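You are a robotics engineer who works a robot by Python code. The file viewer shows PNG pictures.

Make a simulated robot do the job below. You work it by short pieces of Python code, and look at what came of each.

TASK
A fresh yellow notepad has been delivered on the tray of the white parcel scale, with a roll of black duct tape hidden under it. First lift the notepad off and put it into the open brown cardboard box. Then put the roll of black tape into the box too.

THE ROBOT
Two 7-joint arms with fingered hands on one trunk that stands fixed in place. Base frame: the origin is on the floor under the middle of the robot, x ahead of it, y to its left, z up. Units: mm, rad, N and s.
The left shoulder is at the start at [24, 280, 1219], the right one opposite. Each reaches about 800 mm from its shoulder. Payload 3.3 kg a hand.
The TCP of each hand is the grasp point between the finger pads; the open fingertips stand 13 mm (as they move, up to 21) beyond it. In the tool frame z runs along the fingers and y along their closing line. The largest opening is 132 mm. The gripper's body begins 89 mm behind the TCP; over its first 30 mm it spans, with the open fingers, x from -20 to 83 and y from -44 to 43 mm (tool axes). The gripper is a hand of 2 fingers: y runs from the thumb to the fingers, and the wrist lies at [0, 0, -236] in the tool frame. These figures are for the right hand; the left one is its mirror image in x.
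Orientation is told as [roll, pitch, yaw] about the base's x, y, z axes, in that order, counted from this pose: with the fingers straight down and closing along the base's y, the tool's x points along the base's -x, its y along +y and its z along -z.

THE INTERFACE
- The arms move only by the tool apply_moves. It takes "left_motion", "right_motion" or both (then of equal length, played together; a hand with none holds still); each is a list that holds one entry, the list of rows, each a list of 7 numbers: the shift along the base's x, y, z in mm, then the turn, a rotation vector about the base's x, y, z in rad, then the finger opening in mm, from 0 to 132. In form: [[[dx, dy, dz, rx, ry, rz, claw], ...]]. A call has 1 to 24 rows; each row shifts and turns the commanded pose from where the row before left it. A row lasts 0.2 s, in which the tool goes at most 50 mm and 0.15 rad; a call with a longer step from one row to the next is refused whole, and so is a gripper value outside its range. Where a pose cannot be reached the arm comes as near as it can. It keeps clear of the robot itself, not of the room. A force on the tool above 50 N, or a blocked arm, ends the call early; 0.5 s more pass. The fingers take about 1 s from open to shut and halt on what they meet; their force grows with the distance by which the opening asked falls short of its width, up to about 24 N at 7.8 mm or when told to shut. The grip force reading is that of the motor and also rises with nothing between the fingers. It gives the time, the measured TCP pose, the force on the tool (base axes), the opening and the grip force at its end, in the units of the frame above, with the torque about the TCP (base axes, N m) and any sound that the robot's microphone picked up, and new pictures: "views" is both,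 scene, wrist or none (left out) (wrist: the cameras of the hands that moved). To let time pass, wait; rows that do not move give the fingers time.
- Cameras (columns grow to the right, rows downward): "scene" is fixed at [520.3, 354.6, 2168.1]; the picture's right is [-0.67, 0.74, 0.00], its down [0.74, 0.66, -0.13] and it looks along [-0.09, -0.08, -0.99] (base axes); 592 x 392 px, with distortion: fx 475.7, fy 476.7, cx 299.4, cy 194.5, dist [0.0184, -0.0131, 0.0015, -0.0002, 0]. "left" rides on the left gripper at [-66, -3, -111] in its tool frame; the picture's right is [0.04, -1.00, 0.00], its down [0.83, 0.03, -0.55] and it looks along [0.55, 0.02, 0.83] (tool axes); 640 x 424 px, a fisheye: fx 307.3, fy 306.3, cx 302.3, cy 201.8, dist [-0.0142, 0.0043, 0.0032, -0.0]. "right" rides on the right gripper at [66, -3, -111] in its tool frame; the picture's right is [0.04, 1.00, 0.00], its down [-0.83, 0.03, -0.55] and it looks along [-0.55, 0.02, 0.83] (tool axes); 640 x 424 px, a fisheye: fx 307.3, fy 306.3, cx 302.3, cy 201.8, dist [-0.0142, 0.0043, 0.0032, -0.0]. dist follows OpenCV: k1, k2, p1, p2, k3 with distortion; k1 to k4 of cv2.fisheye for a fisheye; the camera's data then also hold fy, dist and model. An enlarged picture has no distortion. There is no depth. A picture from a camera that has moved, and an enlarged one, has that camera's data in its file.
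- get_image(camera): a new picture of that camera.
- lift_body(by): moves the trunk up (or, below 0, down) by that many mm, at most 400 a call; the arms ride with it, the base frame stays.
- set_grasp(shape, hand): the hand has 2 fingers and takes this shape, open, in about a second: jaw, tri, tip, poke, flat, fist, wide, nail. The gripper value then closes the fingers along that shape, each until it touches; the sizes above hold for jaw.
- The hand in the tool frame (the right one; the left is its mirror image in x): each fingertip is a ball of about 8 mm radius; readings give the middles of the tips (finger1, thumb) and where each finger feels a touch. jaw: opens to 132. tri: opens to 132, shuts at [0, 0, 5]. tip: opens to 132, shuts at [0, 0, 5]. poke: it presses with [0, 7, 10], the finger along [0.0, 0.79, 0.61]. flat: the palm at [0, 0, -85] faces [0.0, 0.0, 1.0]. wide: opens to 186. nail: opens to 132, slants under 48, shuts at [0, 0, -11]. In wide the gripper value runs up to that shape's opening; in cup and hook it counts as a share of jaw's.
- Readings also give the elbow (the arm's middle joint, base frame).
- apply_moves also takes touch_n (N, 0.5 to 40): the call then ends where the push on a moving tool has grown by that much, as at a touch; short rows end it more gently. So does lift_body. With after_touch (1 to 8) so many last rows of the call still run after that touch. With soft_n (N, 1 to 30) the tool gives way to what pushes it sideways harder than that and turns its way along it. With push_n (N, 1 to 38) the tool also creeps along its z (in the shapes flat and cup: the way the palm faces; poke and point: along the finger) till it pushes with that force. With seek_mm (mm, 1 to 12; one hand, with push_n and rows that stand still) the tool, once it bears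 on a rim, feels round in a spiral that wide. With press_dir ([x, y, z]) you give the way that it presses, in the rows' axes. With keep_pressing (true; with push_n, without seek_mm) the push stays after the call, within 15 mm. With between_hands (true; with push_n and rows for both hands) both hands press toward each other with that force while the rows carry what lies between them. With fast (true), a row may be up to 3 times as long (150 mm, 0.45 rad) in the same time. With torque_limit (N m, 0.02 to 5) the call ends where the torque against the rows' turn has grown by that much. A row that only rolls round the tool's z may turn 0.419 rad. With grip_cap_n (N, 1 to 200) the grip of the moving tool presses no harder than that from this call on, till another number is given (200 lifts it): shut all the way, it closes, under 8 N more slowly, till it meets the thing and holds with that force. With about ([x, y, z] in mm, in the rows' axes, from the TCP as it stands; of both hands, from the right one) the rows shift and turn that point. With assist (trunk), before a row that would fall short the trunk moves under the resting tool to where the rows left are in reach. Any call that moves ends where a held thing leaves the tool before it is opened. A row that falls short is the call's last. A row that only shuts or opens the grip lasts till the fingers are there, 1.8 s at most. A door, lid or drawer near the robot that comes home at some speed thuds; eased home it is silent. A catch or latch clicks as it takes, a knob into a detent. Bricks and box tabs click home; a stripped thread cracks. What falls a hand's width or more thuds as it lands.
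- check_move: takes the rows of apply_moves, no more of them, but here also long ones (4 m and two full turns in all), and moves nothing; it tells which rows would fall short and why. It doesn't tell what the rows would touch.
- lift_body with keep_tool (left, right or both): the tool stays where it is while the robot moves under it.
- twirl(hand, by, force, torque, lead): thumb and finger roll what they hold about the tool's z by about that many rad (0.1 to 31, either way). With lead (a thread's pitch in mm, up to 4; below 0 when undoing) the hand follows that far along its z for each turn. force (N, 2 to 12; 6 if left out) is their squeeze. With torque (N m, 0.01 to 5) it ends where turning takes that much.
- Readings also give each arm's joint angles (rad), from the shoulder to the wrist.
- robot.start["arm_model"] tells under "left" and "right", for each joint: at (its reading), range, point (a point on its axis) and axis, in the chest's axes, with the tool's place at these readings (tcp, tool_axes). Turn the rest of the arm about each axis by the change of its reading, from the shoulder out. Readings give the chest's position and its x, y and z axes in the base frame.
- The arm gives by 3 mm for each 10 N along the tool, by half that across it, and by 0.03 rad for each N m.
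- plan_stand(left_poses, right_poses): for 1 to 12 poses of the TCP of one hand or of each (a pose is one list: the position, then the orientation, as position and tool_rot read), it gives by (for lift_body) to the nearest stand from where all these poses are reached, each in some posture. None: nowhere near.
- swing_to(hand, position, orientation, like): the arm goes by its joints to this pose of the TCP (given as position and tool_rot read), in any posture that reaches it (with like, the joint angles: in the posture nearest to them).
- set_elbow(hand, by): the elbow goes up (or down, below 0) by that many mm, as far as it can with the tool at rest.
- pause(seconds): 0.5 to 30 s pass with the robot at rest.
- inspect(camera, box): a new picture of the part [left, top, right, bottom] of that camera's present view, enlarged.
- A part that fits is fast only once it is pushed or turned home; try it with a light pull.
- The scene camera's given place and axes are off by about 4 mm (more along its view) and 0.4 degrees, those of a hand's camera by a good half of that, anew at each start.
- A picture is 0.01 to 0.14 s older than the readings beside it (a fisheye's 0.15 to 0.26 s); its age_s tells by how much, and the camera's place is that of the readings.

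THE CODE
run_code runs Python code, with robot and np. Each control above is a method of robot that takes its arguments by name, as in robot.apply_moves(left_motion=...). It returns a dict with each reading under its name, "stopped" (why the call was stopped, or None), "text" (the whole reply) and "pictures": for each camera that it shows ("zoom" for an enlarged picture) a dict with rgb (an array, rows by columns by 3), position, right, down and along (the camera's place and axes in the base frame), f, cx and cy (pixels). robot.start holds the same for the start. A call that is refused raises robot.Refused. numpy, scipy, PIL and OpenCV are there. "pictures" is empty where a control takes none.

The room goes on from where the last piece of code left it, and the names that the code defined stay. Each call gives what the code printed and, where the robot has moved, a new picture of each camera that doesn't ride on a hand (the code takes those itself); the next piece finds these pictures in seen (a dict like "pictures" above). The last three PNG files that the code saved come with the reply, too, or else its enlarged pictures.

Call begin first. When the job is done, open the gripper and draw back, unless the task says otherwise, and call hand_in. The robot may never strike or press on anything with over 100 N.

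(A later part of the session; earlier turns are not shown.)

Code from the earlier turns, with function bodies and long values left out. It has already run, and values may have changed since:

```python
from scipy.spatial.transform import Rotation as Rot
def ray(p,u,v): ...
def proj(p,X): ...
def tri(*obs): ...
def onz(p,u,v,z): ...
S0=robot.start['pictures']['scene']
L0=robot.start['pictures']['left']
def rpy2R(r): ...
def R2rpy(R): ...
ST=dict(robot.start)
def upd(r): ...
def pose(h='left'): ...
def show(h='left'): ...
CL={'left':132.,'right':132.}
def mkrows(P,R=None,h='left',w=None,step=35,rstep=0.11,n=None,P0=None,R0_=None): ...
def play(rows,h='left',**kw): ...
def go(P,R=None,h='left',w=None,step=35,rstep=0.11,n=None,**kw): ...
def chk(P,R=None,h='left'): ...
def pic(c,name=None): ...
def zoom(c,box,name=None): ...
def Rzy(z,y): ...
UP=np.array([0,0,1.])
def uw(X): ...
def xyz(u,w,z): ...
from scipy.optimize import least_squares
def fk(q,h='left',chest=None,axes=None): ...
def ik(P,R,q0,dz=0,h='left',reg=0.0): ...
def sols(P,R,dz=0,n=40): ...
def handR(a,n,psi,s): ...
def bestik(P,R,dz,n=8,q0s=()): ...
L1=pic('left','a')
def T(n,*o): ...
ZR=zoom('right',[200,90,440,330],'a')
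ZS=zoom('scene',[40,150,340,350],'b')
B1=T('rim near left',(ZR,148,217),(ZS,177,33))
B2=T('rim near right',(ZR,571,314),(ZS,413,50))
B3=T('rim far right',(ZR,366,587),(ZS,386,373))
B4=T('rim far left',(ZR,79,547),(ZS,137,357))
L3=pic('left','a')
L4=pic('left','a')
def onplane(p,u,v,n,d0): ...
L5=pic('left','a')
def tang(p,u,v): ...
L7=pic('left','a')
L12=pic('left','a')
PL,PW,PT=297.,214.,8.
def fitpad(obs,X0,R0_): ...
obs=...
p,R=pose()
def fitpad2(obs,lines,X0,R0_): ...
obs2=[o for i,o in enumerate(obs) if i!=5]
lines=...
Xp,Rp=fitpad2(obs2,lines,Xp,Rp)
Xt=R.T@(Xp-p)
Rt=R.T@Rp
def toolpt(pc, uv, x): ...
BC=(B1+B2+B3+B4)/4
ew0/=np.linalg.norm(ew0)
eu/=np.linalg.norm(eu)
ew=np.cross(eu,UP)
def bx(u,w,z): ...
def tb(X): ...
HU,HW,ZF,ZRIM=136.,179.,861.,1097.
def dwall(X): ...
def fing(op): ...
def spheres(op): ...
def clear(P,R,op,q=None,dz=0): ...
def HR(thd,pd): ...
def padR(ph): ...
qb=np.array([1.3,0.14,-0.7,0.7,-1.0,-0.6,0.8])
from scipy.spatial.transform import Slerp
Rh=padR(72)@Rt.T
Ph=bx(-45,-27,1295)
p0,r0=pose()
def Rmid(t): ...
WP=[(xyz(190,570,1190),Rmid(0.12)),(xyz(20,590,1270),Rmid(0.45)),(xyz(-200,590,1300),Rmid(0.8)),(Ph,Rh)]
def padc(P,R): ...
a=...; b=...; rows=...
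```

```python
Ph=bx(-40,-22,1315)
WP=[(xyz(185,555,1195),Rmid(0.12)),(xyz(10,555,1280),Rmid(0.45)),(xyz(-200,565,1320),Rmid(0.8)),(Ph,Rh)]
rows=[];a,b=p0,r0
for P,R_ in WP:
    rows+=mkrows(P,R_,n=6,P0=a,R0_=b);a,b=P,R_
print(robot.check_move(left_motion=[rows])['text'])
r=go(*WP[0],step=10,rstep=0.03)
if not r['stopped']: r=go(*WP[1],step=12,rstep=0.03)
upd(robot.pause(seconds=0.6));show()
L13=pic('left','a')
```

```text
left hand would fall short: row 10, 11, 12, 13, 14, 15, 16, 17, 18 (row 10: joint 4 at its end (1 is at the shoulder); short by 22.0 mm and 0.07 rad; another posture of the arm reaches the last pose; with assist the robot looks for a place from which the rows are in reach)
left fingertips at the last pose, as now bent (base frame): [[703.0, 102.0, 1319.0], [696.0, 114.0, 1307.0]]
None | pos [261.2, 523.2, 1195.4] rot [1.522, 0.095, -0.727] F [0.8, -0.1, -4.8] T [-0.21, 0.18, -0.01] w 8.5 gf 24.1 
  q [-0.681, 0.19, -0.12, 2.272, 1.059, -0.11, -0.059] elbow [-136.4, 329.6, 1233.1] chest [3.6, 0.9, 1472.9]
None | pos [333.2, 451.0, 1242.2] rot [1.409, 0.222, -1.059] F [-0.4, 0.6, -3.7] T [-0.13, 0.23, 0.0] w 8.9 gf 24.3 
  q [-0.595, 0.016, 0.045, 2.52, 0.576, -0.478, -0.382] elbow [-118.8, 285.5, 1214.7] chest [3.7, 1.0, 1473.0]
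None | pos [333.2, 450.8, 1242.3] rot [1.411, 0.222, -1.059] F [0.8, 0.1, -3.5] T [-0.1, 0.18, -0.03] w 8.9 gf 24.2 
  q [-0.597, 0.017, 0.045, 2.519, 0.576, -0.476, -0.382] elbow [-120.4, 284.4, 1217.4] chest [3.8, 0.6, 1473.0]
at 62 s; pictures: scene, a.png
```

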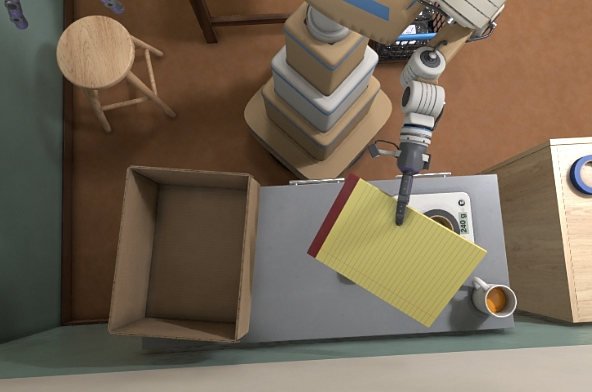

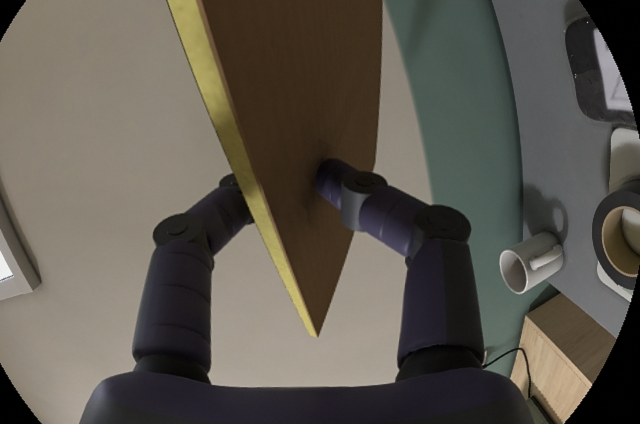

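```python
Zs=zoom('scene',[270,160,520,340],'a')
Zc=zoom('right',[380,130,600,350],'b')
print(uw(pose()[0]))
```

```text
[  84.662  554.144 1242.3  ]
at 62 s; pictures: a.png, b.png
```

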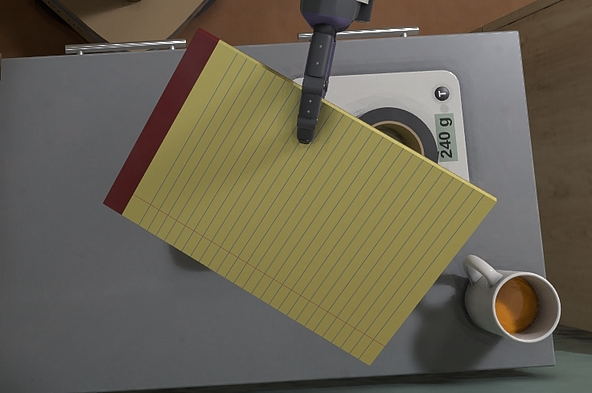

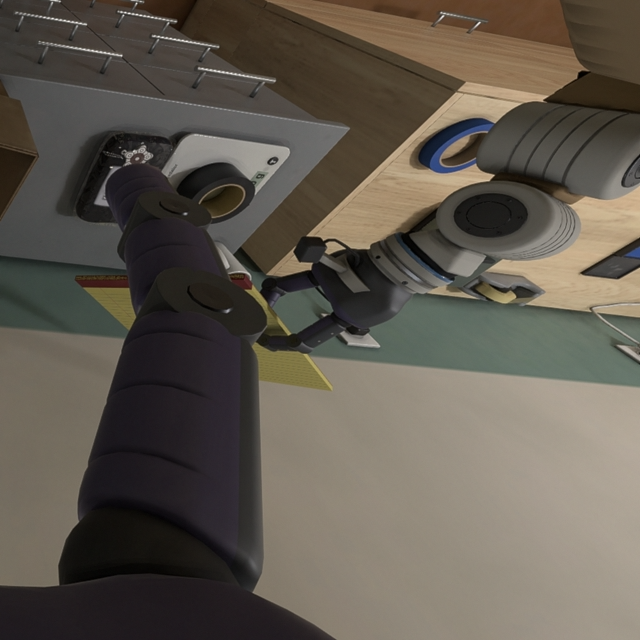

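```python
p,R=pose()
obs2=[(Zs,(0,0,0),(199,28)),(Zs,(PL,0,0),(495,202)),(Zs,(PL,PW,0),(369,365)),(Zs,(0,PW,0),(103,203)),(Zc,(PL,0,0),(332,391)),(Zc,(0,PW,0),(76,281)),(L13,(PL,0,-PT),(318,338))]
lines=[(L13,(0,0,0),0,(167,0)),(L13,(0,0,-PT),0,(200,0)),(L13,(0,PW,-PT),0,(382,20)),(L13,(0,PW,-PT),0,(376,150))]
Xp,Rp=fitpad2(obs2,lines,p+R@Xt,R@Rt)
for c in [(0,0,0),(PL,0,0),(PL,PW,0),(0,PW,0)]: print(uw(Xp+Rp@c))
Xt=R.T@(Xp-p);Rt=R.T@Rp
print(Xt,Rt,'tcp in pad',Rp.T@(p-Xp))
Rh=HR(45,-12);Ph=bx(-35,-15,1320)
p0,r0=pose()
for WP in ([(xyz(-40,575,1255),Rmid(0.25)),(xyz(-150,590,1310),Rmid(0.55)),(xyz(-280,590,1320),Rmid(0.8)),(Ph,Rh)],):
    rows=[];a,b=p0,r0
    for P,R_ in WP:
        rows+=mkrows(P,R_,n=6,P0=a,R0_=b);a,b=P,R_
        print(np.array([uw(c) for c in padc(P,R_)]).round())
    print(robot.check_move(left_motion=[rows])['text'])
```

```text
res [ 0.503 -1.077 -0.064 -1.139 -1.909 -0.245 -0.67   0.226  0.111  0.423
 -0.334 -0.008  0.014  0.349  0.925  1.043  1.49   2.075 -0.114  0.004
 -0.017  0.234 -0.17  -0.162 -0.216]
[  -7.331  463.116 1252.511]
[ 237.02   630.398 1275.272]
[ 144.346  781.997 1156.002]
[-100.006  614.714 1133.241]
[-107.975   24.357  -67.833] [[ 0.937 -0.345 -0.053]
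 [-0.08  -0.36   0.929]
 [ 0.34   0.867  0.365]] tcp in pad [126.174  30.337  -3.595]
[[-105.  463. 1268.]
 [  81.  694. 1292.]
 [ -28.  798. 1141.]
 [-214.  568. 1116.]]
[[-177.  465. 1333.]
 [ -80.  746. 1342.]
 [-192.  790. 1164.]
 [-289.  509. 1156.]]
[[-276.  465. 1356.]
 [-259.  761. 1338.]
 [-355.  755. 1147.]
 [-372.  459. 1164.]]
[[-384.  462. 1368.]
 [-430.  752. 1323.]
 [-503.  709. 1126.]
 [-457.  420. 1171.]]
left hand would fall short: row 9, 10, 11, 12, 14 (row 9: the arm can't take that pose from this posture; short by 5.0 mm and 0.017 rad; another posture of the arm reaches the last pose; with assist the robot looks for a place from which the rows are in reach)
left fingertips at the last pose, as now bent (base frame): [[704.0, 112.0, 1322.0], [697.0, 123.0, 1308.0]]
at 62 s; pictures: scene
```

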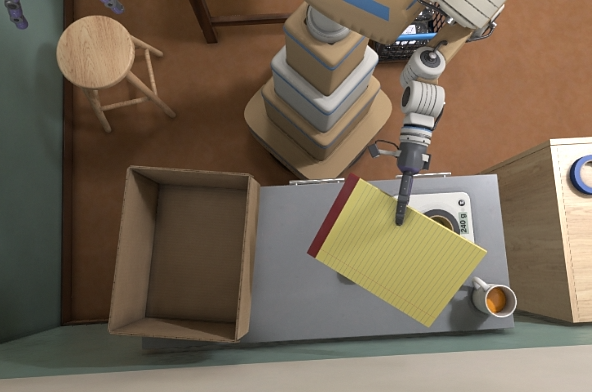

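```python
def pathchk(WP,verbose=True):
    rows=[];a,b=pose();n=24//len(WP);mw=0;mc=1e9
    for P,R_ in WP:
        rows+=mkrows(P,R_,n=n,P0=a,R0_=b)
        sl=Slerp([0,1],Rot.from_matrix([b,R_]))
        for t in np.linspace(0,1,8):
            C=padc(a*(1-t)+P*t,sl(t).as_matrix());mw=max(mw,max(uw(c)[1] for c in C))
            for s in np.linspace(0,1,8):
                X=C[2]*s+C[3]*(1-s)
                if tb(X)[0]<175: mc=min(mc,X[2]-ZRIM)
        a,b=P,R_
    t=robot.check_move(left_motion=[rows])['text'].split('\n')[0]
    print('max w',round(mw),'over rim',round(mc),t);return t.startswith('every')
Rh=HR(45,-17)
for WP in ([(xyz(0,580,1250),Rmid(0.35)),(xyz(-100,610,1290),Rmid(0.7)),(xyz(-250,610,1320),Rmid(0.9)),(Ph,Rh)],
           [(xyz(-10,585,1245),Rmid(0.4)),(xyz(-100,625,1290),Rmid(0.75)),(xyz(-200,630,1320),Rmid(0.9)),(Ph,Rh)]):
    ok=pathchk(WP)
    if ok: break
```

```text
max w 803 over rim 19 left hand would fall short: row 1, 2, 3 (row 1: the arm would meet the robot's body; short by 7.0 mm and 0.035 rad; another posture of the arm reaches the last pose; with assist the robot looks for a place from which the rows are in reach)
max w 809 over rim 15 left hand would fall short: row 1 (row 1: the arm would meet the robot's body; short by 3.0 mm and 0.017 rad; another posture of the arm reaches the last pose; with assist the robot looks for a place from which the rows are in reach)
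at 62 s; pictures: scene
```

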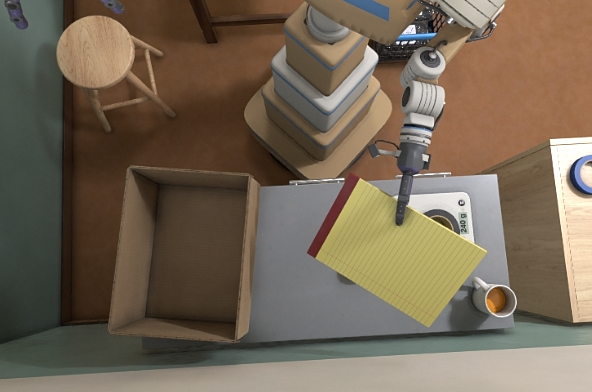

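```python
Ph=bx(-35,-15,1330)
for WP in ([(xyz(30,585,1215),Rmid(0.25)),(xyz(-40,610,1240),Rmid(0.6)),(xyz(-110,620,1305),Rmid(0.8)),(xyz(-220,610,1330),Rmid(0.9)),(Ph,Rh)],
           [(xyz(50,585,1205),Rmid(0.2)),(xyz(-30,605,1230),Rmid(0.55)),(xyz(-110,620,1305),Rmid(0.8)),(xyz(-220,610,1330),Rmid(0.9)),(Ph,Rh)]):
    ok=pathchk(WP)
    if ok: break
```

```text
max w 813 over rim 19 every row is in reach
at 62 s; pictures: scene
```

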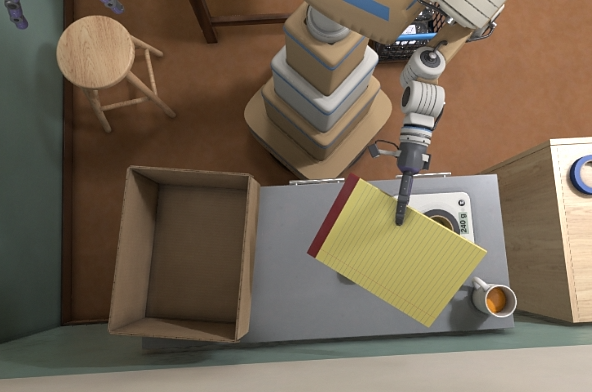

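```python
WP2=[(xyz(30,575,1208),Rmid(0.25)),(xyz(-40,600,1240),Rmid(0.6)),(xyz(-105,610,1310),Rmid(0.8)),(xyz(-220,605,1335),Rmid(0.9)),(Ph,Rh)]
if pathchk(WP2): WP=WP2
for P,R_ in WP[:3]:
    r=go(P,R_,step=8,rstep=0.025)
    err=np.linalg.norm(pose()[0]-P);print('err',err)
    if r['stopped'] or err>6: break
upd(robot.pause(seconds=0.6));show()
L14=pic('left','a');R3=pic('right','b')
```

```text
max w 803 over rim 22 every row is in reach
None | pos [385.4, 428.8, 1206.3] rot [1.268, 0.291, -1.351] F [0.3, 0.3, -2.9] T [-0.06, 0.2, 0.01] w 10.2 gf 24.1 
  q [-0.532, 0.34, 0.07, 2.396, 0.372, -0.679, -0.093] elbow [-93.6, 378.1, 1221.2] chest [4.3, 2.0, 1473.2]
err 2.894388410018163
None | pos [454.3, 393.2, 1241.5] rot [1.037, 0.297, -1.789] F [-0.5, 0.5, -3.4] T [0.01, 0.17, -0.01] w 9.4 gf 24.0 
  q [-0.218, 1.253, 0.028, 2.311, -0.429, -0.744, 1.183] elbow [29.7, 556.9, 1380.1] chest [6.7, 2.0, 1472.6]
err 2.2595400623293624
None | pos [506.2, 356.6, 1310.2] rot [0.921, 0.27, -2.027] F [0.3, 0.0, -4.0] T [0.07, 0.16, 0.03] w 9.5 gf 24.3 
  q [0.752, 1.107, -0.333, 2.086, -1.232, -0.471, 1.497] elbow [132.7, 536.7, 1388.8] chest [5.9, 2.0, 1471.6]
err 0.973969856698762
None | pos [506.0, 356.2, 1310.0] rot [0.922, 0.269, -2.026] F [0.6, -1.1, -3.8] T [0.05, 0.15, 0.01] w 9.4 gf 24.3 
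  q [0.749, 1.107, -0.332, 2.086, -1.229, -0.469, 1.497] elbow [134.6, 538.6, 1389.6] chest [5.7, 2.0, 1471.6]
at 73 s; pictures: scene, a.png, b.png
```

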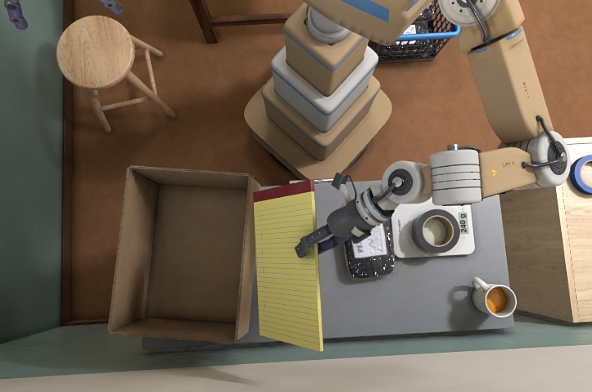

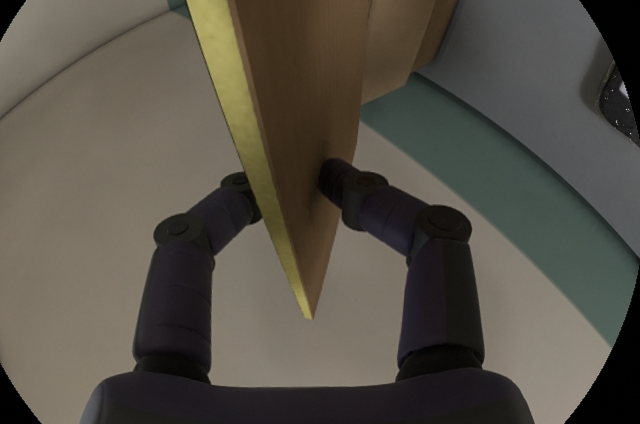

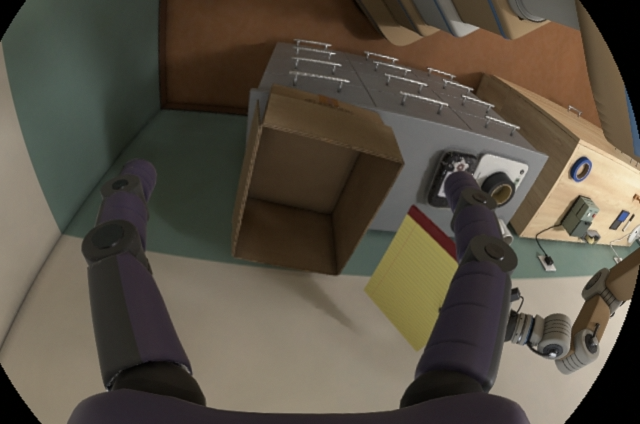

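```python
S3=seen['scene'];p,R=pose()
obs2=[(S3,(0,0,0),(312,180)),(S3,(PL,0,0),(321,351)),(S3,(PL,PW,0),(259,336)),(S3,(0,PW,0),(253,192)),(R3,(PL,0,0),(419,351)),(R3,(PL,PW,0),(365,289)),(R3,(0,PW,0),(412,205)),(L14,(PL,0,-PT),(313,320))]
lines=[(L14,(0,0,0),0,(186,0)),(L14,(0,0,-PT),0,(229,0)),(L14,(0,PW,-PT),0,(368,20)),(L14,(0,PW,-PT),0,(359,130))]
Xp,Rp=fitpad2(obs2,lines,p+R@Xt,R@Rt)
for c in [(0,0,0),(PL,0,0),(PL,PW,0),(0,PW,0)]: print(uw(Xp+Rp@c))
Xt=R.T@(Xp-p);Rt=R.T@Rp
print(Xt,Rt,'tcp in pad',Rp.T@(p-Xp))
for pd in (-17,-22,-26):
    Rh=HR(47,pd);print(pd,np.array([tb(c) for c in padc(Ph,Rh)]).round())
```

```text
res [ 1.006 -1.158 -0.037  0.437  0.976  0.208  1.925 -1.762  0.255  0.606
 -2.026  0.307 -0.416  0.823  1.976  0.22   0.618  1.009 -0.362  1.289
  1.218 -0.398  0.321 -1.13   0.391 -0.846 -0.816 -0.329]
[ -86.829  486.725 1343.349]
[ -89.212  783.415 1329.992]
[-207.449  774.445 1151.847]
[-205.066  477.755 1165.204]
[-97.917  14.783 -82.432] [[ 0.896 -0.433 -0.099]
 [-0.032 -0.286  0.958]
 [ 0.444  0.855  0.27 ]] tcp in pad [124.739  32.231  -1.645]
-17 [[ -12. -133. 1377.]
 [ -37.  160. 1335.]
 [-123.  125. 1142.]
 [ -97. -168. 1184.]]
-22 [[ -19. -137. 1369.]
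 [ -27.  159. 1346.]
 [-115.  142. 1152.]
 [-106. -154. 1174.]]
-26 [[ -25. -139. 1363.]
 [ -19.  158. 1355.]
 [-107.  154. 1160.]
 [-113. -143. 1168.]]
at 73 s; pictures: none, as the robot has not moved
```

```python
Rh=HR(50,-25);Ph=bx(-35,-18,1318)
p0,r0=pose()
WP=[(xyz(-240,605,1322),Rmid(0.5)),(Ph,Rh)]
if pathchk(WP):
    for P,R_ in WP:
        r=go(P,R_,step=8,rstep=0.025)
        err=np.linalg.norm(pose()[0]-P);print('err',err)
        if r['stopped'] or err>6: break
upd(robot.pause(seconds=0.8));show()
L15=pic('left','a');R4=pic('right','b');S4=pic('scene')
```

```text
max w 783 over rim 45 every row is in reach
None | pos [597.4, 256.9, 1322.2] rot [0.836, 0.304, -2.106] F [-0.5, 0.0, -3.3] T [0.05, 0.13, -0.03] w 9.5 gf 23.5 
  q [1.283, 0.717, -0.843, 1.655, -1.274, -0.593, 1.461] elbow [248.5, 457.4, 1425.1] chest [7.2, 1.8, 1472.9]
err 0.9343902154629696
None | pos [698.8, 117.3, 1316.0] rot [0.749, 0.334, -2.178] F [-0.4, -0.7, -3.4] T [0.04, 0.11, -0.01] w 9.9 gf 23.8 
  q [1.536, 0.091, -1.04, 0.681, -0.977, -0.56, 1.021] elbow [312.8, 279.1, 1478.7] chest [8.0, -0.4, 1472.8]
err 3.0302071137922244
None | pos [698.9, 117.1, 1316.1] rot [0.747, 0.333, -2.182] F [-0.5, -1.0, -4.0] T [0.05, 0.1, 0.01] w 9.9 gf 24.2 
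  q [1.536, 0.091, -1.04, 0.679, -0.977, -0.559, 1.021] elbow [312.8, 279.1, 1478.7] chest [8.0, -0.5, 1472.8]
at 83 s; pictures: scene, a.png, b.png
```

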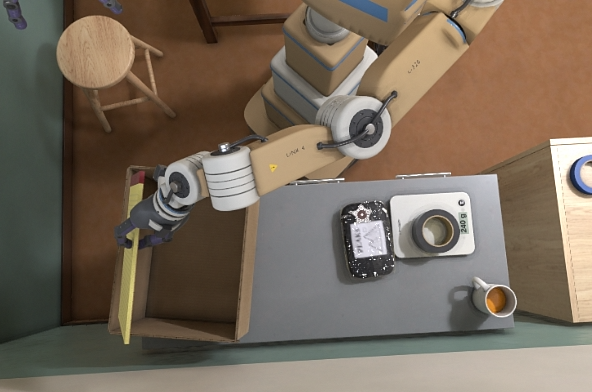

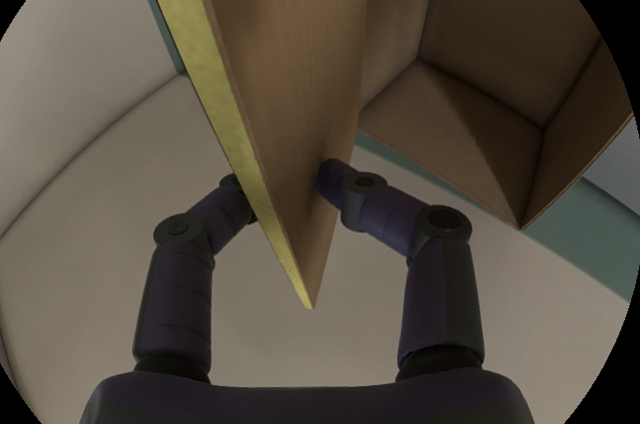

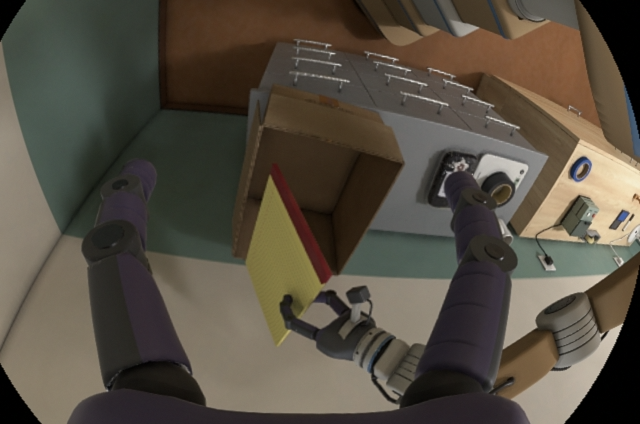

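```python
p,R=pose()
obs2=[(S4,(PL,0,0),(124,344)),(R4,(PL,0,0),(277,345)),(R4,(PL,PW,0),(245,263)),(R4,(0,PW,0),(273,165)),(R4,(0,0,0),(324,284)),(L15,(PL,0,-PT),(314,309))]
lines=[(L15,(0,0,0),0,(156,0)),(L15,(0,0,-PT),0,(202,0)),(L15,(0,PW,-PT),0,(366,20)),(L15,(0,PW,-PT),0,(357,130))]
Xp,Rp=fitpad2(obs2,lines,p+R@Xt,R@Rt)
for c in [(0,0,0),(PL,0,0),(PL,PW,0),(0,PW,0)]: print(tb(Xp+Rp@c))
Xt=R.T@(Xp-p);Rt=R.T@Rp
print(Xt,Rt,'tcp in pad',Rp.T@(p-Xp),'pad angle',np.degrees(np.arcsin(-Rp[2,1])))
print('floor far right',tb(tri((L15,544,127),(ZR,345,402))[0]),'floor far left',tb(tri((L15,418,57),(ZS,208,329))[0]),'rim far right',tb(tri((L15,522,230),(ZS,386,373),(ZR,366,587))[0]))
for dz in (-150,-220,-280): print(dz,clear(p+[0,0,dz],R,9,np.array(ST['left_joint angles']),dz))
```

```text
res [-0.422  1.994 -0.445  0.135  0.726  1.478  1.226 -1.532 -0.079 -2.616
  1.812 -0.405  3.136 -3.378 -1.826  0.639 -1.224 -0.611  2.603  1.072
  0.387  0.052]
[ -20.742 -130.608 1358.865]
[ -26.89  164.74 1328.19]
[-113.502  142.741 1133.741]
[-107.354 -152.606 1164.416]
[-85.73   17.654 -85.738] [[ 0.86  -0.501 -0.097]
 [-0.051 -0.273  0.961]
 [ 0.508  0.821  0.26 ]] tcp in pad [118.151  32.31   -2.977] pad angle 65.31810245362017
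floor far right [128.466 160.599 878.108] floor far left [-143.237  187.981  831.937] rim far right [ 139.191  181.806 1096.219]
-150 (107, 'finger')
-220 (54, 'cam')
-280 (29, 'cam')
at 83 s; pictures: none, as the robot has not moved
```

```python
go(p+4*eu-7*ew,None,n=3)
r=upd(robot.lift_body(by=-120,touch_n=3));show()
if not r['stopped']:
    r=upd(robot.lift_body(by=-120,touch_n=3));show()
upd(robot.pause(seconds=0.6));show();print(tb(pose()[0]))
L16=pic('left','a');R5=pic('right','b');S5=pic('scene')
```

```text
None | pos [691.7, 115.7, 1317.5] rot [0.749, 0.333, -2.178] F [0.5, 0.4, -4.1] T [0.01, 0.09, -0.01] w 9.9 gf 24.1 
  q [1.517, 0.122, -1.03, 0.777, -1.012, -0.599, 1.077] elbow [311.9, 294.2, 1473.3] chest [8.0, -0.5, 1472.7]
None | pos [689.8, 116.3, 1198.8] rot [0.747, 0.333, -2.18] F [0.2, -0.4, -3.4] T [0.04, 0.08, -0.01] w 9.8 gf 23.7 
  q [1.405, 0.089, -0.723, 0.796, -0.993, -0.824, 0.843] elbow [311.3, 288.2, 1325.6] chest [7.2, 0.4, 1354.3]
None | pos [688.2, 116.7, 1077.1] rot [0.749, 0.334, -2.18] F [-0.3, 0.0, -3.6] T [0.08, 0.09, 0.01] w 9.8 gf 24.1 
  q [1.319, 0.051, -0.503, 0.862, -0.944, -1.0, 0.66] elbow [307.9, 279.8, 1181.3] chest [10.0, -0.1, 1233.4]
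None | pos [688.3, 116.8, 1077.1] rot [0.749, 0.334, -2.18] F [-0.2, 0.8, -3.0] T [0.08, 0.07, 0.0] w 9.8 gf 24.2 
  q [1.319, 0.051, -0.504, 0.862, -0.942, -1.0, 0.66] elbow [307.9, 279.8, 1181.3] chest [10.0, -0.1, 1233.4]
[ -27.232  -25.026 1077.1  ]
at 101 s; pictures: scene, a.png, b.png
```

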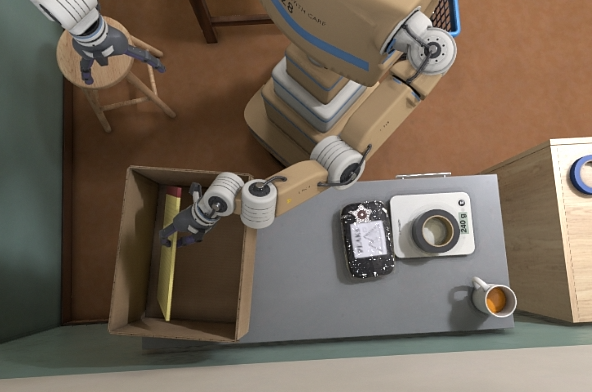

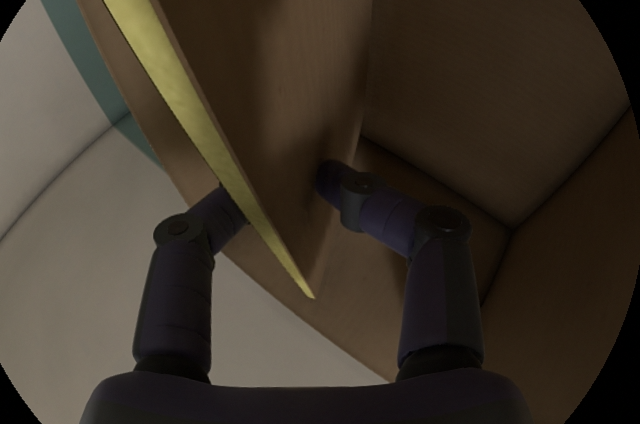

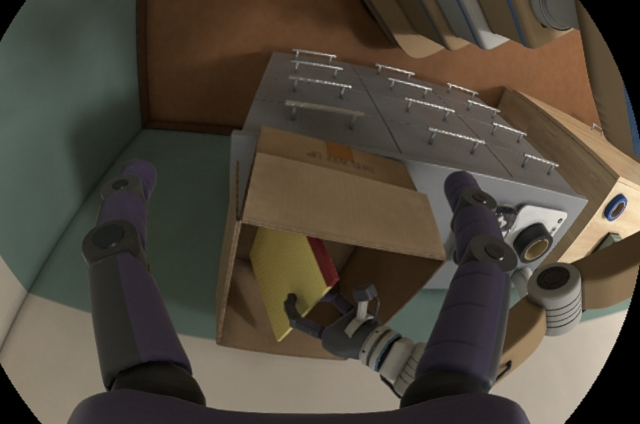

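```python
p,R=pose()
Zs=zoom('scene',[90,160,330,340],'a');Zc=zoom('right',[220,190,420,390],'b')
obs2=[(S5,(PL,0,0),(165,321)),(R5,(PL,0,0),(278,342)),(R5,(PL,PW,0),(250,256)),(R5,(0,0,0),(333,286)),(L16,(PL,0,-PT),(316,298))]
lines=[(L16,(0,0,0),0,(103,0)),(L16,(0,0,-PT),0,(160,0)),(L16,(0,PW,-PT),0,(372,20)),(L16,(0,PW,-PT),0,(363,110))]
Xp,Rp=fitpad2(obs2,lines,p+R@Xt,R@Rt)
for c in [(0,0,0),(PL,0,0),(PL,PW,0),(0,PW,0)]: print(tb(Xp+Rp@c))
Xt=R.T@(Xp-p);Rt=R.T@Rp
print(Xt,Rt,'tcp in pad',Rp.T@(p-Xp),'pad angle',np.degrees(np.arcsin(-Rp[2,1])))
X,e=tri((L15,544,127),(ZR,345,402),(L16,512,230));print('floor far right',tb(X),e)
```

```text
res [-0.289  2.375 -0.354  0.839  0.256  1.685  1.312 -0.51   0.795  1.154
 -1.066 -0.535 -0.417  0.157 -1.529  1.182  0.208 -0.15  -0.054]
[ -11.681 -132.821 1125.865]
[ -27.616  160.375 1081.24 ]
[-109.161  126.279  886.345]
[ -93.226 -166.916  930.97 ]
[-77.143  19.463 -88.936] [[ 0.828 -0.547 -0.121]
 [-0.056 -0.294  0.954]
 [ 0.558  0.783  0.274]] tcp in pad [114.575  33.163  -3.503] pad angle 65.60538274102501
floor far right [128.3   161.733 876.411] [0.991 0.686 1.379]
at 101 s; pictures: a.png, b.png
```

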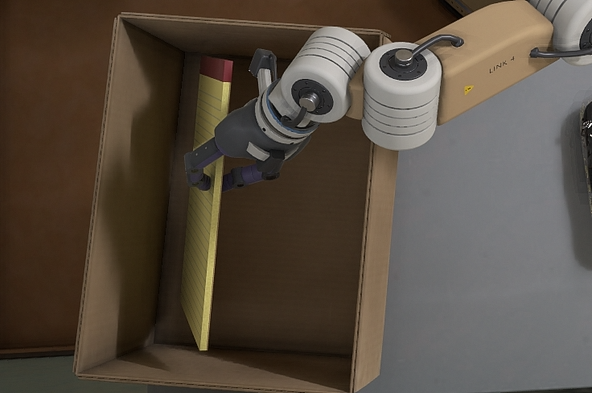

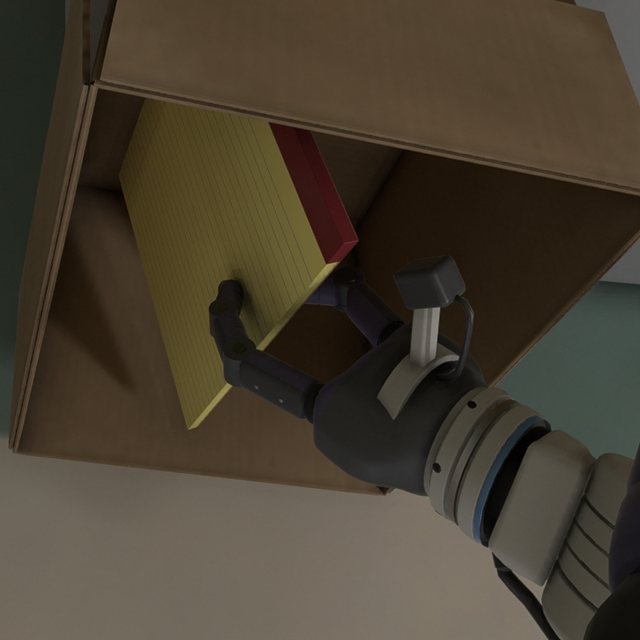

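```python
def F(): 
    upd(robot.pause(seconds=0.5));print('   tcp',tb(pose()[0]),'F',ST['left_contact_force'],'T',ST['left_torque'],'w',ST['left_width'],'gf',ST['left_gripper_force']);return np.array(ST['left_contact_force'])
def rel(du=0,dw=0,dz=0,n=3,w=None,**kw):
    d=(du*eu+dw*ew+dz*UP)/n
    r=play([[*map(float,d),0,0,0,CL['left'] if w is None else w]]*n,**kw)
    if r['stopped']: print(r['stopped'])
    return r
rel(-8,7,-4);F()
for i in range(5):
    r=rel(0,-1 if i<2 else -5,-7,touch_n=4);f=F()
    if r['stopped'] or f[2]>0: break
L17=pic('left','a');Zs=zoom('scene',[90,160,330,340],'b');Zc=zoom('right',[220,190,420,390],'c')
```

```text
tcp [ -38.614  -16.037 1072.7  ] F [0.8, 0.5, -3.5] T [0.05, 0.11, -0.01] w 9.5 gf 23.7
   tcp [ -38.401  -16.633 1067.4  ] F [1.0, 0.3, -3.7] T [0.04, 0.06, -0.01] w 9.5 gf 24.0
   tcp [ -36.756  -17.756 1059.3  ] F [-0.4, 0.0, -4.3] T [0.05, 0.08, 0.03] w 9.5 gf 24.0
   tcp [ -36.763  -23.738 1052.4  ] F [-0.2, -0.6, -3.2] T [0.05, 0.07, 0.01] w 9.5 gf 23.7
   tcp [ -38.151  -28.77  1045.4  ] F [-0.9, -0.3, -2.8] T [0.05, 0.05, -0.03] w 9.5 gf 24.2
   tcp [ -38.916  -33.949 1038.3  ] F [-0.2, 0.5, -2.8] T [0.08, 0.07, 0.04] w 9.6 gf 23.9
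at 111 s; pictures: scene, a.png, b.png, c.png
```

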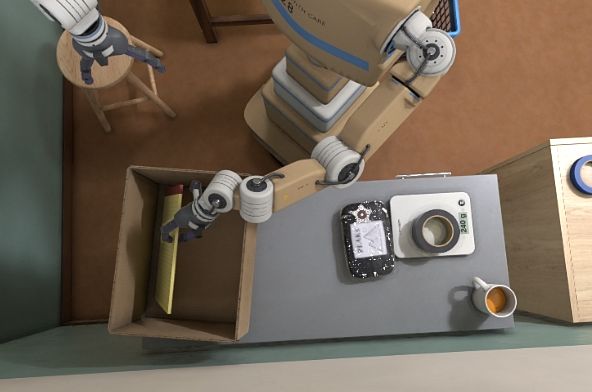

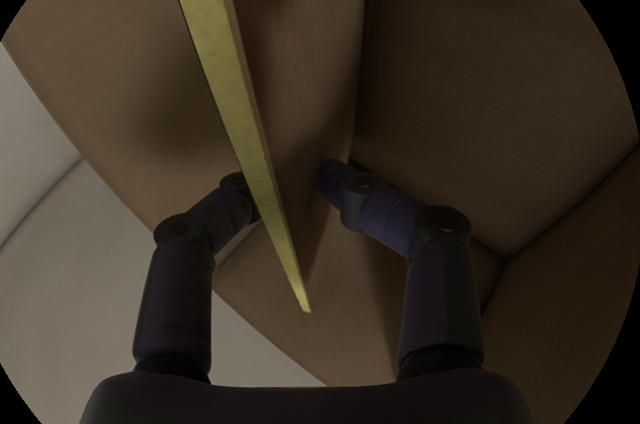

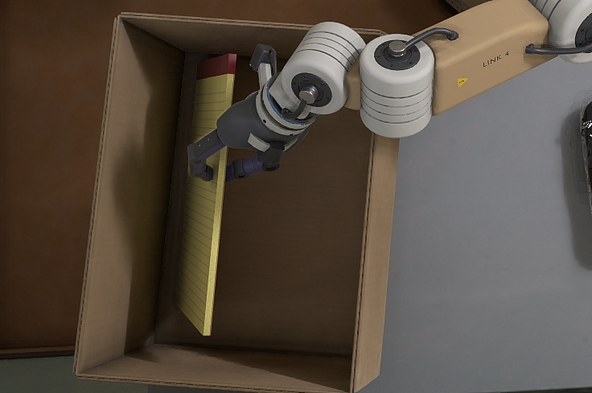

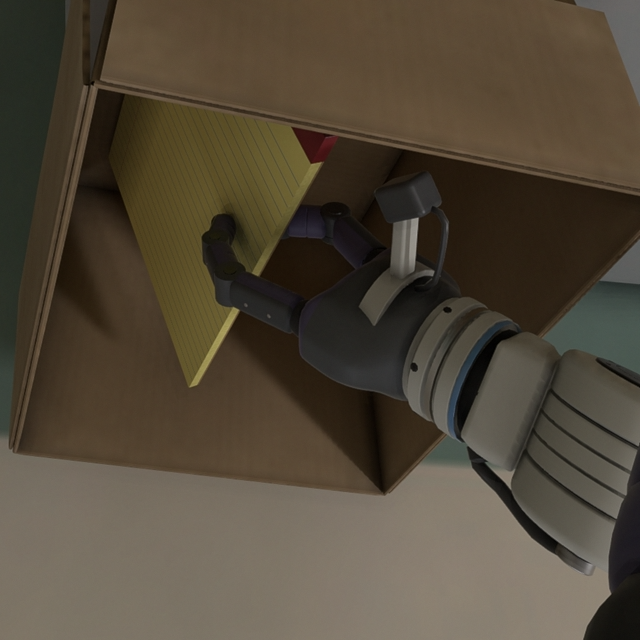

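```python
for i in range(6):
    r=rel(0,-0.5,-3.5,n=2,touch_n=4);f=F()
    if r['stopped'] or f[2]>-1: break
L17=pic('left','a');Zs=zoom('scene',[90,160,330,340],'b');Zc=zoom('right',[220,190,420,390],'c')
```

```text
tcp [ -38.753  -34.965 1036.7  ] F [0.0, 0.5, -3.3] T [0.1, 0.01, 0.02] w 9.6 gf 24.3
   tcp [ -36.355  -33.972 1033.5  ] F [0.6, 0.7, -2.2] T [0.11, -0.01, 0.03] w 9.6 gf 23.6
   tcp [ -37.703  -36.302 1029.6  ] F [0.1, -0.3, -2.6] T [0.12, 0.01, 0.02] w 9.6 gf 24.0
   tcp [ -38.316  -36.656 1026.   ] F [-0.7, -0.1, -1.7] T [0.09, 0.01, 0.0] w 9.7 gf 24.2
   tcp [ -38.243  -37.234 1022.8  ] F [-2.7, 1.8, 2.0] T [0.1, -0.02, 0.06] w 10.2 gf 24.2
at 117 s; pictures: scene, a.png, b.png, c.png
```

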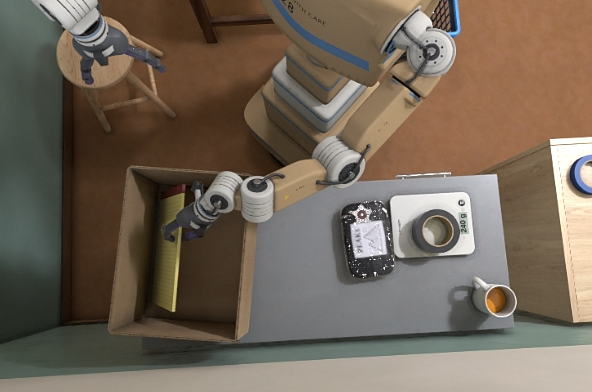

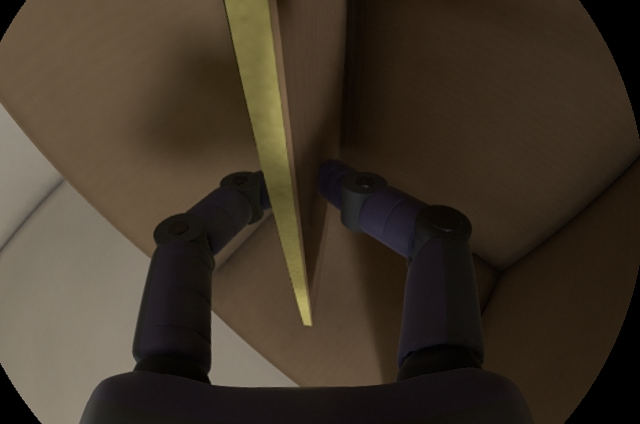

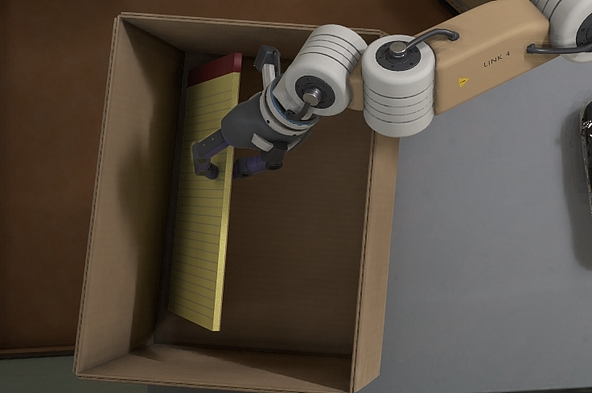

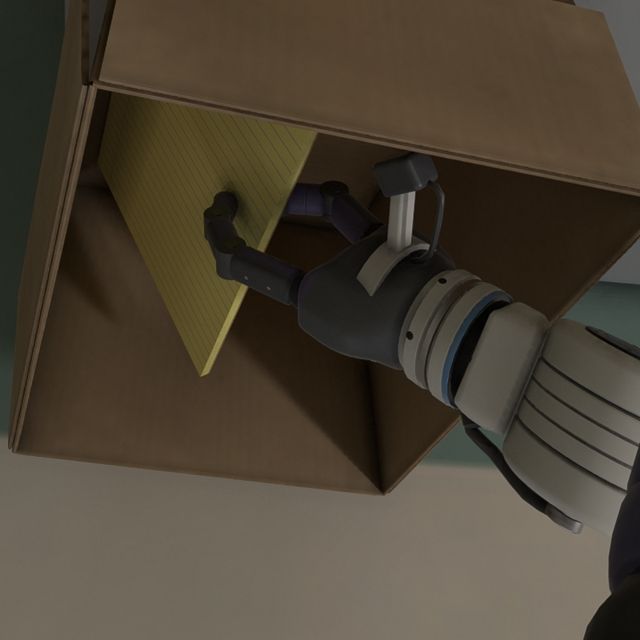

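```python
p,R=pose()
obs2=[(Zs,(PL,0,0),(213,330)),(Zs,(PL,PW,0),(169,309)),(Zs,(0,0,0),(233,53)),(Zs,(0,PW,0),(189,70)),(Zc,(PL,0,0),(199,376)),(Zc,(PL,PW,0),(98,160)),(L17,(PL,0,-PT),(312,326))]
lines=[(L17,(0,0,0),0,(224,0)),(L17,(0,0,-PT),0,(276,0)),(L17,(0,PW,-PT),0,(347,20)),(L17,(0,PW,-PT),0,(342,130))]
Xp,Rp=fitpad2(obs2,lines,p+R@Xt,R@Rt)
for c in [(0,0,0),(PL,0,0),(PL,PW,0),(0,PW,0),(PL,PW,-PT),(0,PW,-PT)]: print(tb(Xp+Rp@c))
Xt=R.T@(Xp-p);Rt=R.T@Rp
print(Xt,Rt,'tcp in pad',Rp.T@(p-Xp),'pad angle',np.degrees(np.arcsin(-Rp[2,1])))
rel(2,0,1,n=1);F()
H=Xp+Rp@[120,PW,-PT];print('hinge',tb(H),'tcp rel',tb(pose()[0])-tb(H))
```

```text
res [ 0.599  1.243  0.01   0.556  0.595  0.057  0.332 -0.427  0.141  0.23
  0.1   -0.008  0.246 -0.299 -0.131 -0.525 -0.23  -0.652  0.084 -0.218
 -0.439  0.048  0.062 -0.378  0.243]
[ -26.963 -157.778 1049.694]
[ -21.883  139.178 1050.31 ]
[-124.655  141.326  862.615]
[-129.735 -155.63   861.999]
[-117.639  141.214  858.773]
[-122.719 -155.742  858.157]
[-97.665   8.843 -75.925] [[ 0.913 -0.403 -0.068]
 [-0.014 -0.195  0.981]
 [ 0.409  0.894  0.184]] tcp in pad [120.277  30.215  -1.338] pad angle 61.29181585737133
   tcp [ -35.777  -37.46  1023.3  ] F [-0.6, 0.0, -2.8] T [0.06, 0.02, 0.01] w 10.2 gf 24.0
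hinge [-120.667  -35.76   858.406] tcp rel [ 84.889  -1.699 164.894]
at 119 s; pictures: scene
```

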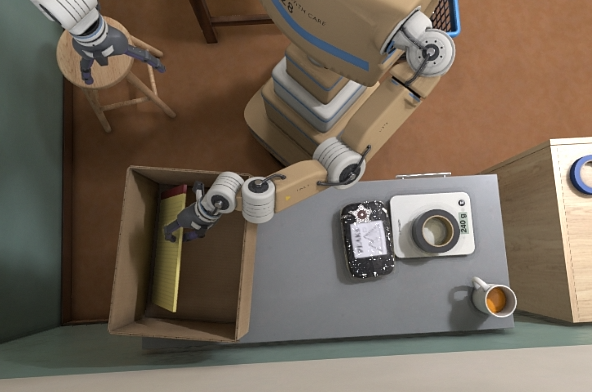

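```python
HU,HW=133.,176.
def clear2(P,R,op,q=None,dz=0):
    L=[(dwall(P+R@c)-r,n) for c,r,n in spheres(op)]
    if q is not None:
        pts=fk(q,chest=np.array(ST['chest position'])+[0,0,dz])[2]
        L.append((dwall(pts[4])-55,'j5'))
        for t in (.25,.5,.75,1): L.append((dwall(pts[4]*(1-t)+pts[3]*t)-55,'fore'))
    D={}
    for d,n in L: D[n]=min(D.get(n,1e9),round(d))
    return {k:v for k,v in D.items() if v<45}
q0=np.array(ST['left_joint angles'])
print('now',clear2(*pose(),9,q0))
Hu,Hz=-123.,859.
def arc(ph,rad=185,off=4,w=-37):
    ph=np.radians(ph);return bx(Hu+rad*np.cos(ph)-off*np.sin(ph),w,Hz+rad*np.sin(ph)+off*np.cos(ph))
for w in (-37,-20):
  for ph,th in ((50,55),(40,63),(33,69),(25,75),(15,82),(8,84)):
    for pd in (-18,-24):
        P=arc(ph,w=w);R_=HR(th,pd);dz=0 if ph>30 else -60
        e,q=bestik(P,R_,dz,n=1,q0s=[q0]);print(w,ph,th,pd,tb(P).round(),round(e,1),q.round(2),clear2(P,R_,9 if ph>30 else 30,q,dz))
```

```text
now {'j6': 42, 'cam': 6, 'cable': 27}
-37 50 55 -18 [  -7.  -37. 1003.] 0.0 [ 1.19  0.04 -0.34  0.81 -0.94 -1.03  0.44] {'palm': 30, 'wrist': 25, 'j6': 37, 'cam': 16, 'cable': 40}
-37 50 55 -24 [  -7.  -37. 1003.] 0.0 [ 1.16  0.08 -0.53  0.94 -0.91 -1.02  0.61] {'palm': 33, 'wrist': 25, 'j6': 31, 'cam': 7, 'cable': 29}
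-37 40 63 -18 [ 16. -37. 981.] 0.0 [ 1.19  0.02 -0.3   0.75 -0.96 -1.15  0.38] {'finger': 40, 'palm': 19, 'wrist': 16, 'j6': 31, 'cam': 16, 'cable': 40}
-37 40 63 -24 [ 16. -37. 981.] 0.0 [ 1.18  0.06 -0.52  0.88 -0.98 -1.11  0.59] {'finger': 41, 'palm': 21, 'wrist': 16, 'j6': 24, 'cam': 7, 'cable': 29}
-37 33 69 -18 [ 30. -37. 963.] 0.0 [ 1.22  0.   -0.35  0.66 -0.94 -1.19  0.35] {'finger': 32, 'palm': 15, 'wrist': 13, 'j6': 25, 'cam': 16, 'cable': 40, 'j5': 38}
-37 33 69 -24 [ 30. -37. 963.] 0.0 [ 1.2   0.04 -0.53  0.79 -0.99 -1.16  0.55] {'finger': 33, 'palm': 17, 'wrist': 12, 'j6': 18, 'cam': 7, 'cable': 29, 'j5': 36}
-37 25 75 -18 [ 43. -37. 941.] 0.0 [ 1.37 -0.04 -0.29  0.51 -1.01 -1.32  0.34] {'finger': 19, 'palm': 13, 'wrist': 11, 'j6': 15, 'cam': 16, 'cable': 40, 'j5': 19, 'fore': 35}
-37 25 75 -24 [ 43. -37. 941.] 0.0 [ 1.32 -0.02 -0.42  0.66 -1.11 -1.32  0.53] {'finger': 20, 'palm': 14, 'wrist': 11, 'j6': 8, 'cam': 7, 'cable': 29, 'j5': 16, 'fore': 29}
-37 15 82 -18 [ 55. -37. 911.] 0.0 [ 1.37 -0.08 -0.34  0.4  -0.82 -1.35  0.15] {'finger': 11, 'palm': 14, 'wrist': 16, 'j6': 5, 'cam': 16, 'cable': 40, 'j5': -7, 'fore': 14}
-37 15 82 -24 [ 55. -37. 911.] 0.0 [ 1.32 -0.06 -0.47  0.55 -0.96 -1.34  0.39] {'finger': 12, 'palm': 15, 'wrist': 17, 'j6': -3, 'cam': 7, 'cable': 29, 'j5': -10, 'fore': 9}
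-37 8 84 -18 [ 60. -37. 889.] 0.0 [ 1.33 -0.09 -0.36  0.39 -0.72 -1.35  0.07] {'finger': 8, 'palm': 13, 'wrist': 17, 'j6': -2, 'cam': 16, 'cable': 40, 'j5': -27, 'fore': 3}
-37 8 84 -24 [ 60. -37. 889.] 0.0 [ 1.28 -0.06 -0.5   0.55 -0.87 -1.35  0.31] {'finger': 8, 'palm': 14, 'wrist': 18, 'j6': -11, 'cam': 7, 'cable': 29, 'j5': -30, 'fore': -1}
-20 50 55 -18 [  -7.  -20. 1003.] 0.0 [ 1.23  0.04 -0.33  0.7  -0.87 -0.98  0.34] {'palm': 30, 'wrist': 25, 'j6': 37, 'cam': 33}
-20 50 55 -24 [  -7.  -20. 1003.] 0.0 [ 1.2   0.08 -0.52  0.85 -0.85 -0.98  0.52] {'palm': 33, 'wrist': 25, 'j6': 31, 'cam': 24}
-20 40 63 -18 [ 16. -20. 981.] 0.0 [ 1.24  0.02 -0.31  0.64 -0.87 -1.1   0.27] {'finger': 40, 'palm': 19, 'wrist': 16, 'j6': 31, 'cam': 33}
-20 40 63 -24 [ 16. -20. 981.] 0.0 [ 1.21  0.07 -0.52  0.78 -0.91 -1.06  0.5 ] {'finger': 41, 'palm': 21, 'wrist': 16, 'j6': 24, 'cam': 24}
-20 33 69 -18 [ 30. -20. 963.] 0.0 [ 1.26 -0.   -0.33  0.55 -0.83 -1.15  0.2 ] {'finger': 32, 'palm': 15, 'wrist': 13, 'j6': 25, 'cam': 33, 'j5': 38}
-20 33 69 -24 [ 30. -20. 963.] 0.0 [ 1.23  0.04 -0.53  0.7  -0.9  -1.11  0.44] {'finger': 33, 'palm': 17, 'wrist': 12, 'j6': 18, 'cam': 24, 'j5': 36}
-20 25 75 -18 [ 43. -20. 941.] 0.0 [ 1.4  -0.04 -0.28  0.42 -0.85 -1.28  0.17] {'finger': 19, 'palm': 13, 'wrist': 11, 'j6': 15, 'cam': 33, 'j5': 18, 'fore': 37}
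-20 25 75 -24 [ 43. -20. 941.] 0.0 [ 1.35 -0.01 -0.44  0.58 -0.99 -1.26  0.41] {'finger': 20, 'palm': 14, 'wrist': 11, 'j6': 8, 'cam': 24, 'j5': 16, 'fore': 32}
-20 15 82 -18 [ 55. -20. 911.] 0.0 [ 1.38 -0.09 -0.3   0.34 -0.58 -1.34 -0.1 ] {'finger': 11, 'palm': 14, 'wrist': 16, 'j6': 5, 'cam': 33, 'j5': -12, 'fore': 12}
-20 15 82 -24 [ 55. -20. 911.] 0.0 [ 1.33 -0.06 -0.46  0.49 -0.8  -1.32  0.21] {'finger': 12, 'palm': 15, 'wrist': 17, 'j6': 1, 'cam': 24, 'j5': -12, 'fore': 10}
-20 8 84 -18 [ 60. -20. 889.] 0.0 [ 1.34 -0.11 -0.32  0.32 -0.45 -1.33 -0.21] {'finger': 8, 'palm': 13, 'wrist': 17, 'j6': -2, 'cam': 33, 'j5': -32, 'fore': -1}
-20 8 84 -24 [ 60. -20. 889.] 0.0 [ 1.29 -0.07 -0.48  0.48 -0.7  -1.32  0.12] {'finger': 8, 'palm': 14, 'wrist': 18, 'j6': -3, 'cam': 24, 'j5': -33, 'fore': 0}
at 119 s; pictures: none, as the robot has not moved
```

```python
play([[0,0,0,0,0,0,0]]*3,grip_cap_n=10);F()
for ph,th,pd in ((56,52,-21),(51,55,-18),(46,59,-18),(41,63,-18)):
    r=play(mkrows(arc(ph,w=-36),HR(th,pd),step=4,rstep=0.015),touch_n=5)
    f=F()
    if r['stopped']: print(r['stopped']);break
L18=pic('left','a');Zs=zoom('scene',[90,160,330,340],'b');Zc=zoom('right',[220,190,420,390],'c')
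```

```text
tcp [ -34.985  -36.202 1023.9  ] F [-1.5, 0.3, -1.7] T [0.01, 0.03, 0.03] w 10.0 gf 10.0
   tcp [ -23.275  -36.541 1014.   ] F [-1.3, 0.9, 0.6] T [0.05, -0.01, 0.01] w 10.5 gf 10.2
   tcp [ -11.092  -36.51  1005.1  ] F [1.6, 0.3, -2.1] T [-0.03, 0.0, 0.0] w 9.7 gf 10.0
   tcp [  4.118 -34.992 994.6  ] F [0.2, -0.4, -2.4] T [-0.08, -0.02, 0.02] w 9.3 gf 10.1
   tcp [ 12.52  -36.785 984.2  ] F [-1.3, 0.8, -0.1] T [-0.12, -0.14, -0.01] w 8.8 gf 10.0
at 128 s; pictures: scene, a.png, b.png, c.png
```

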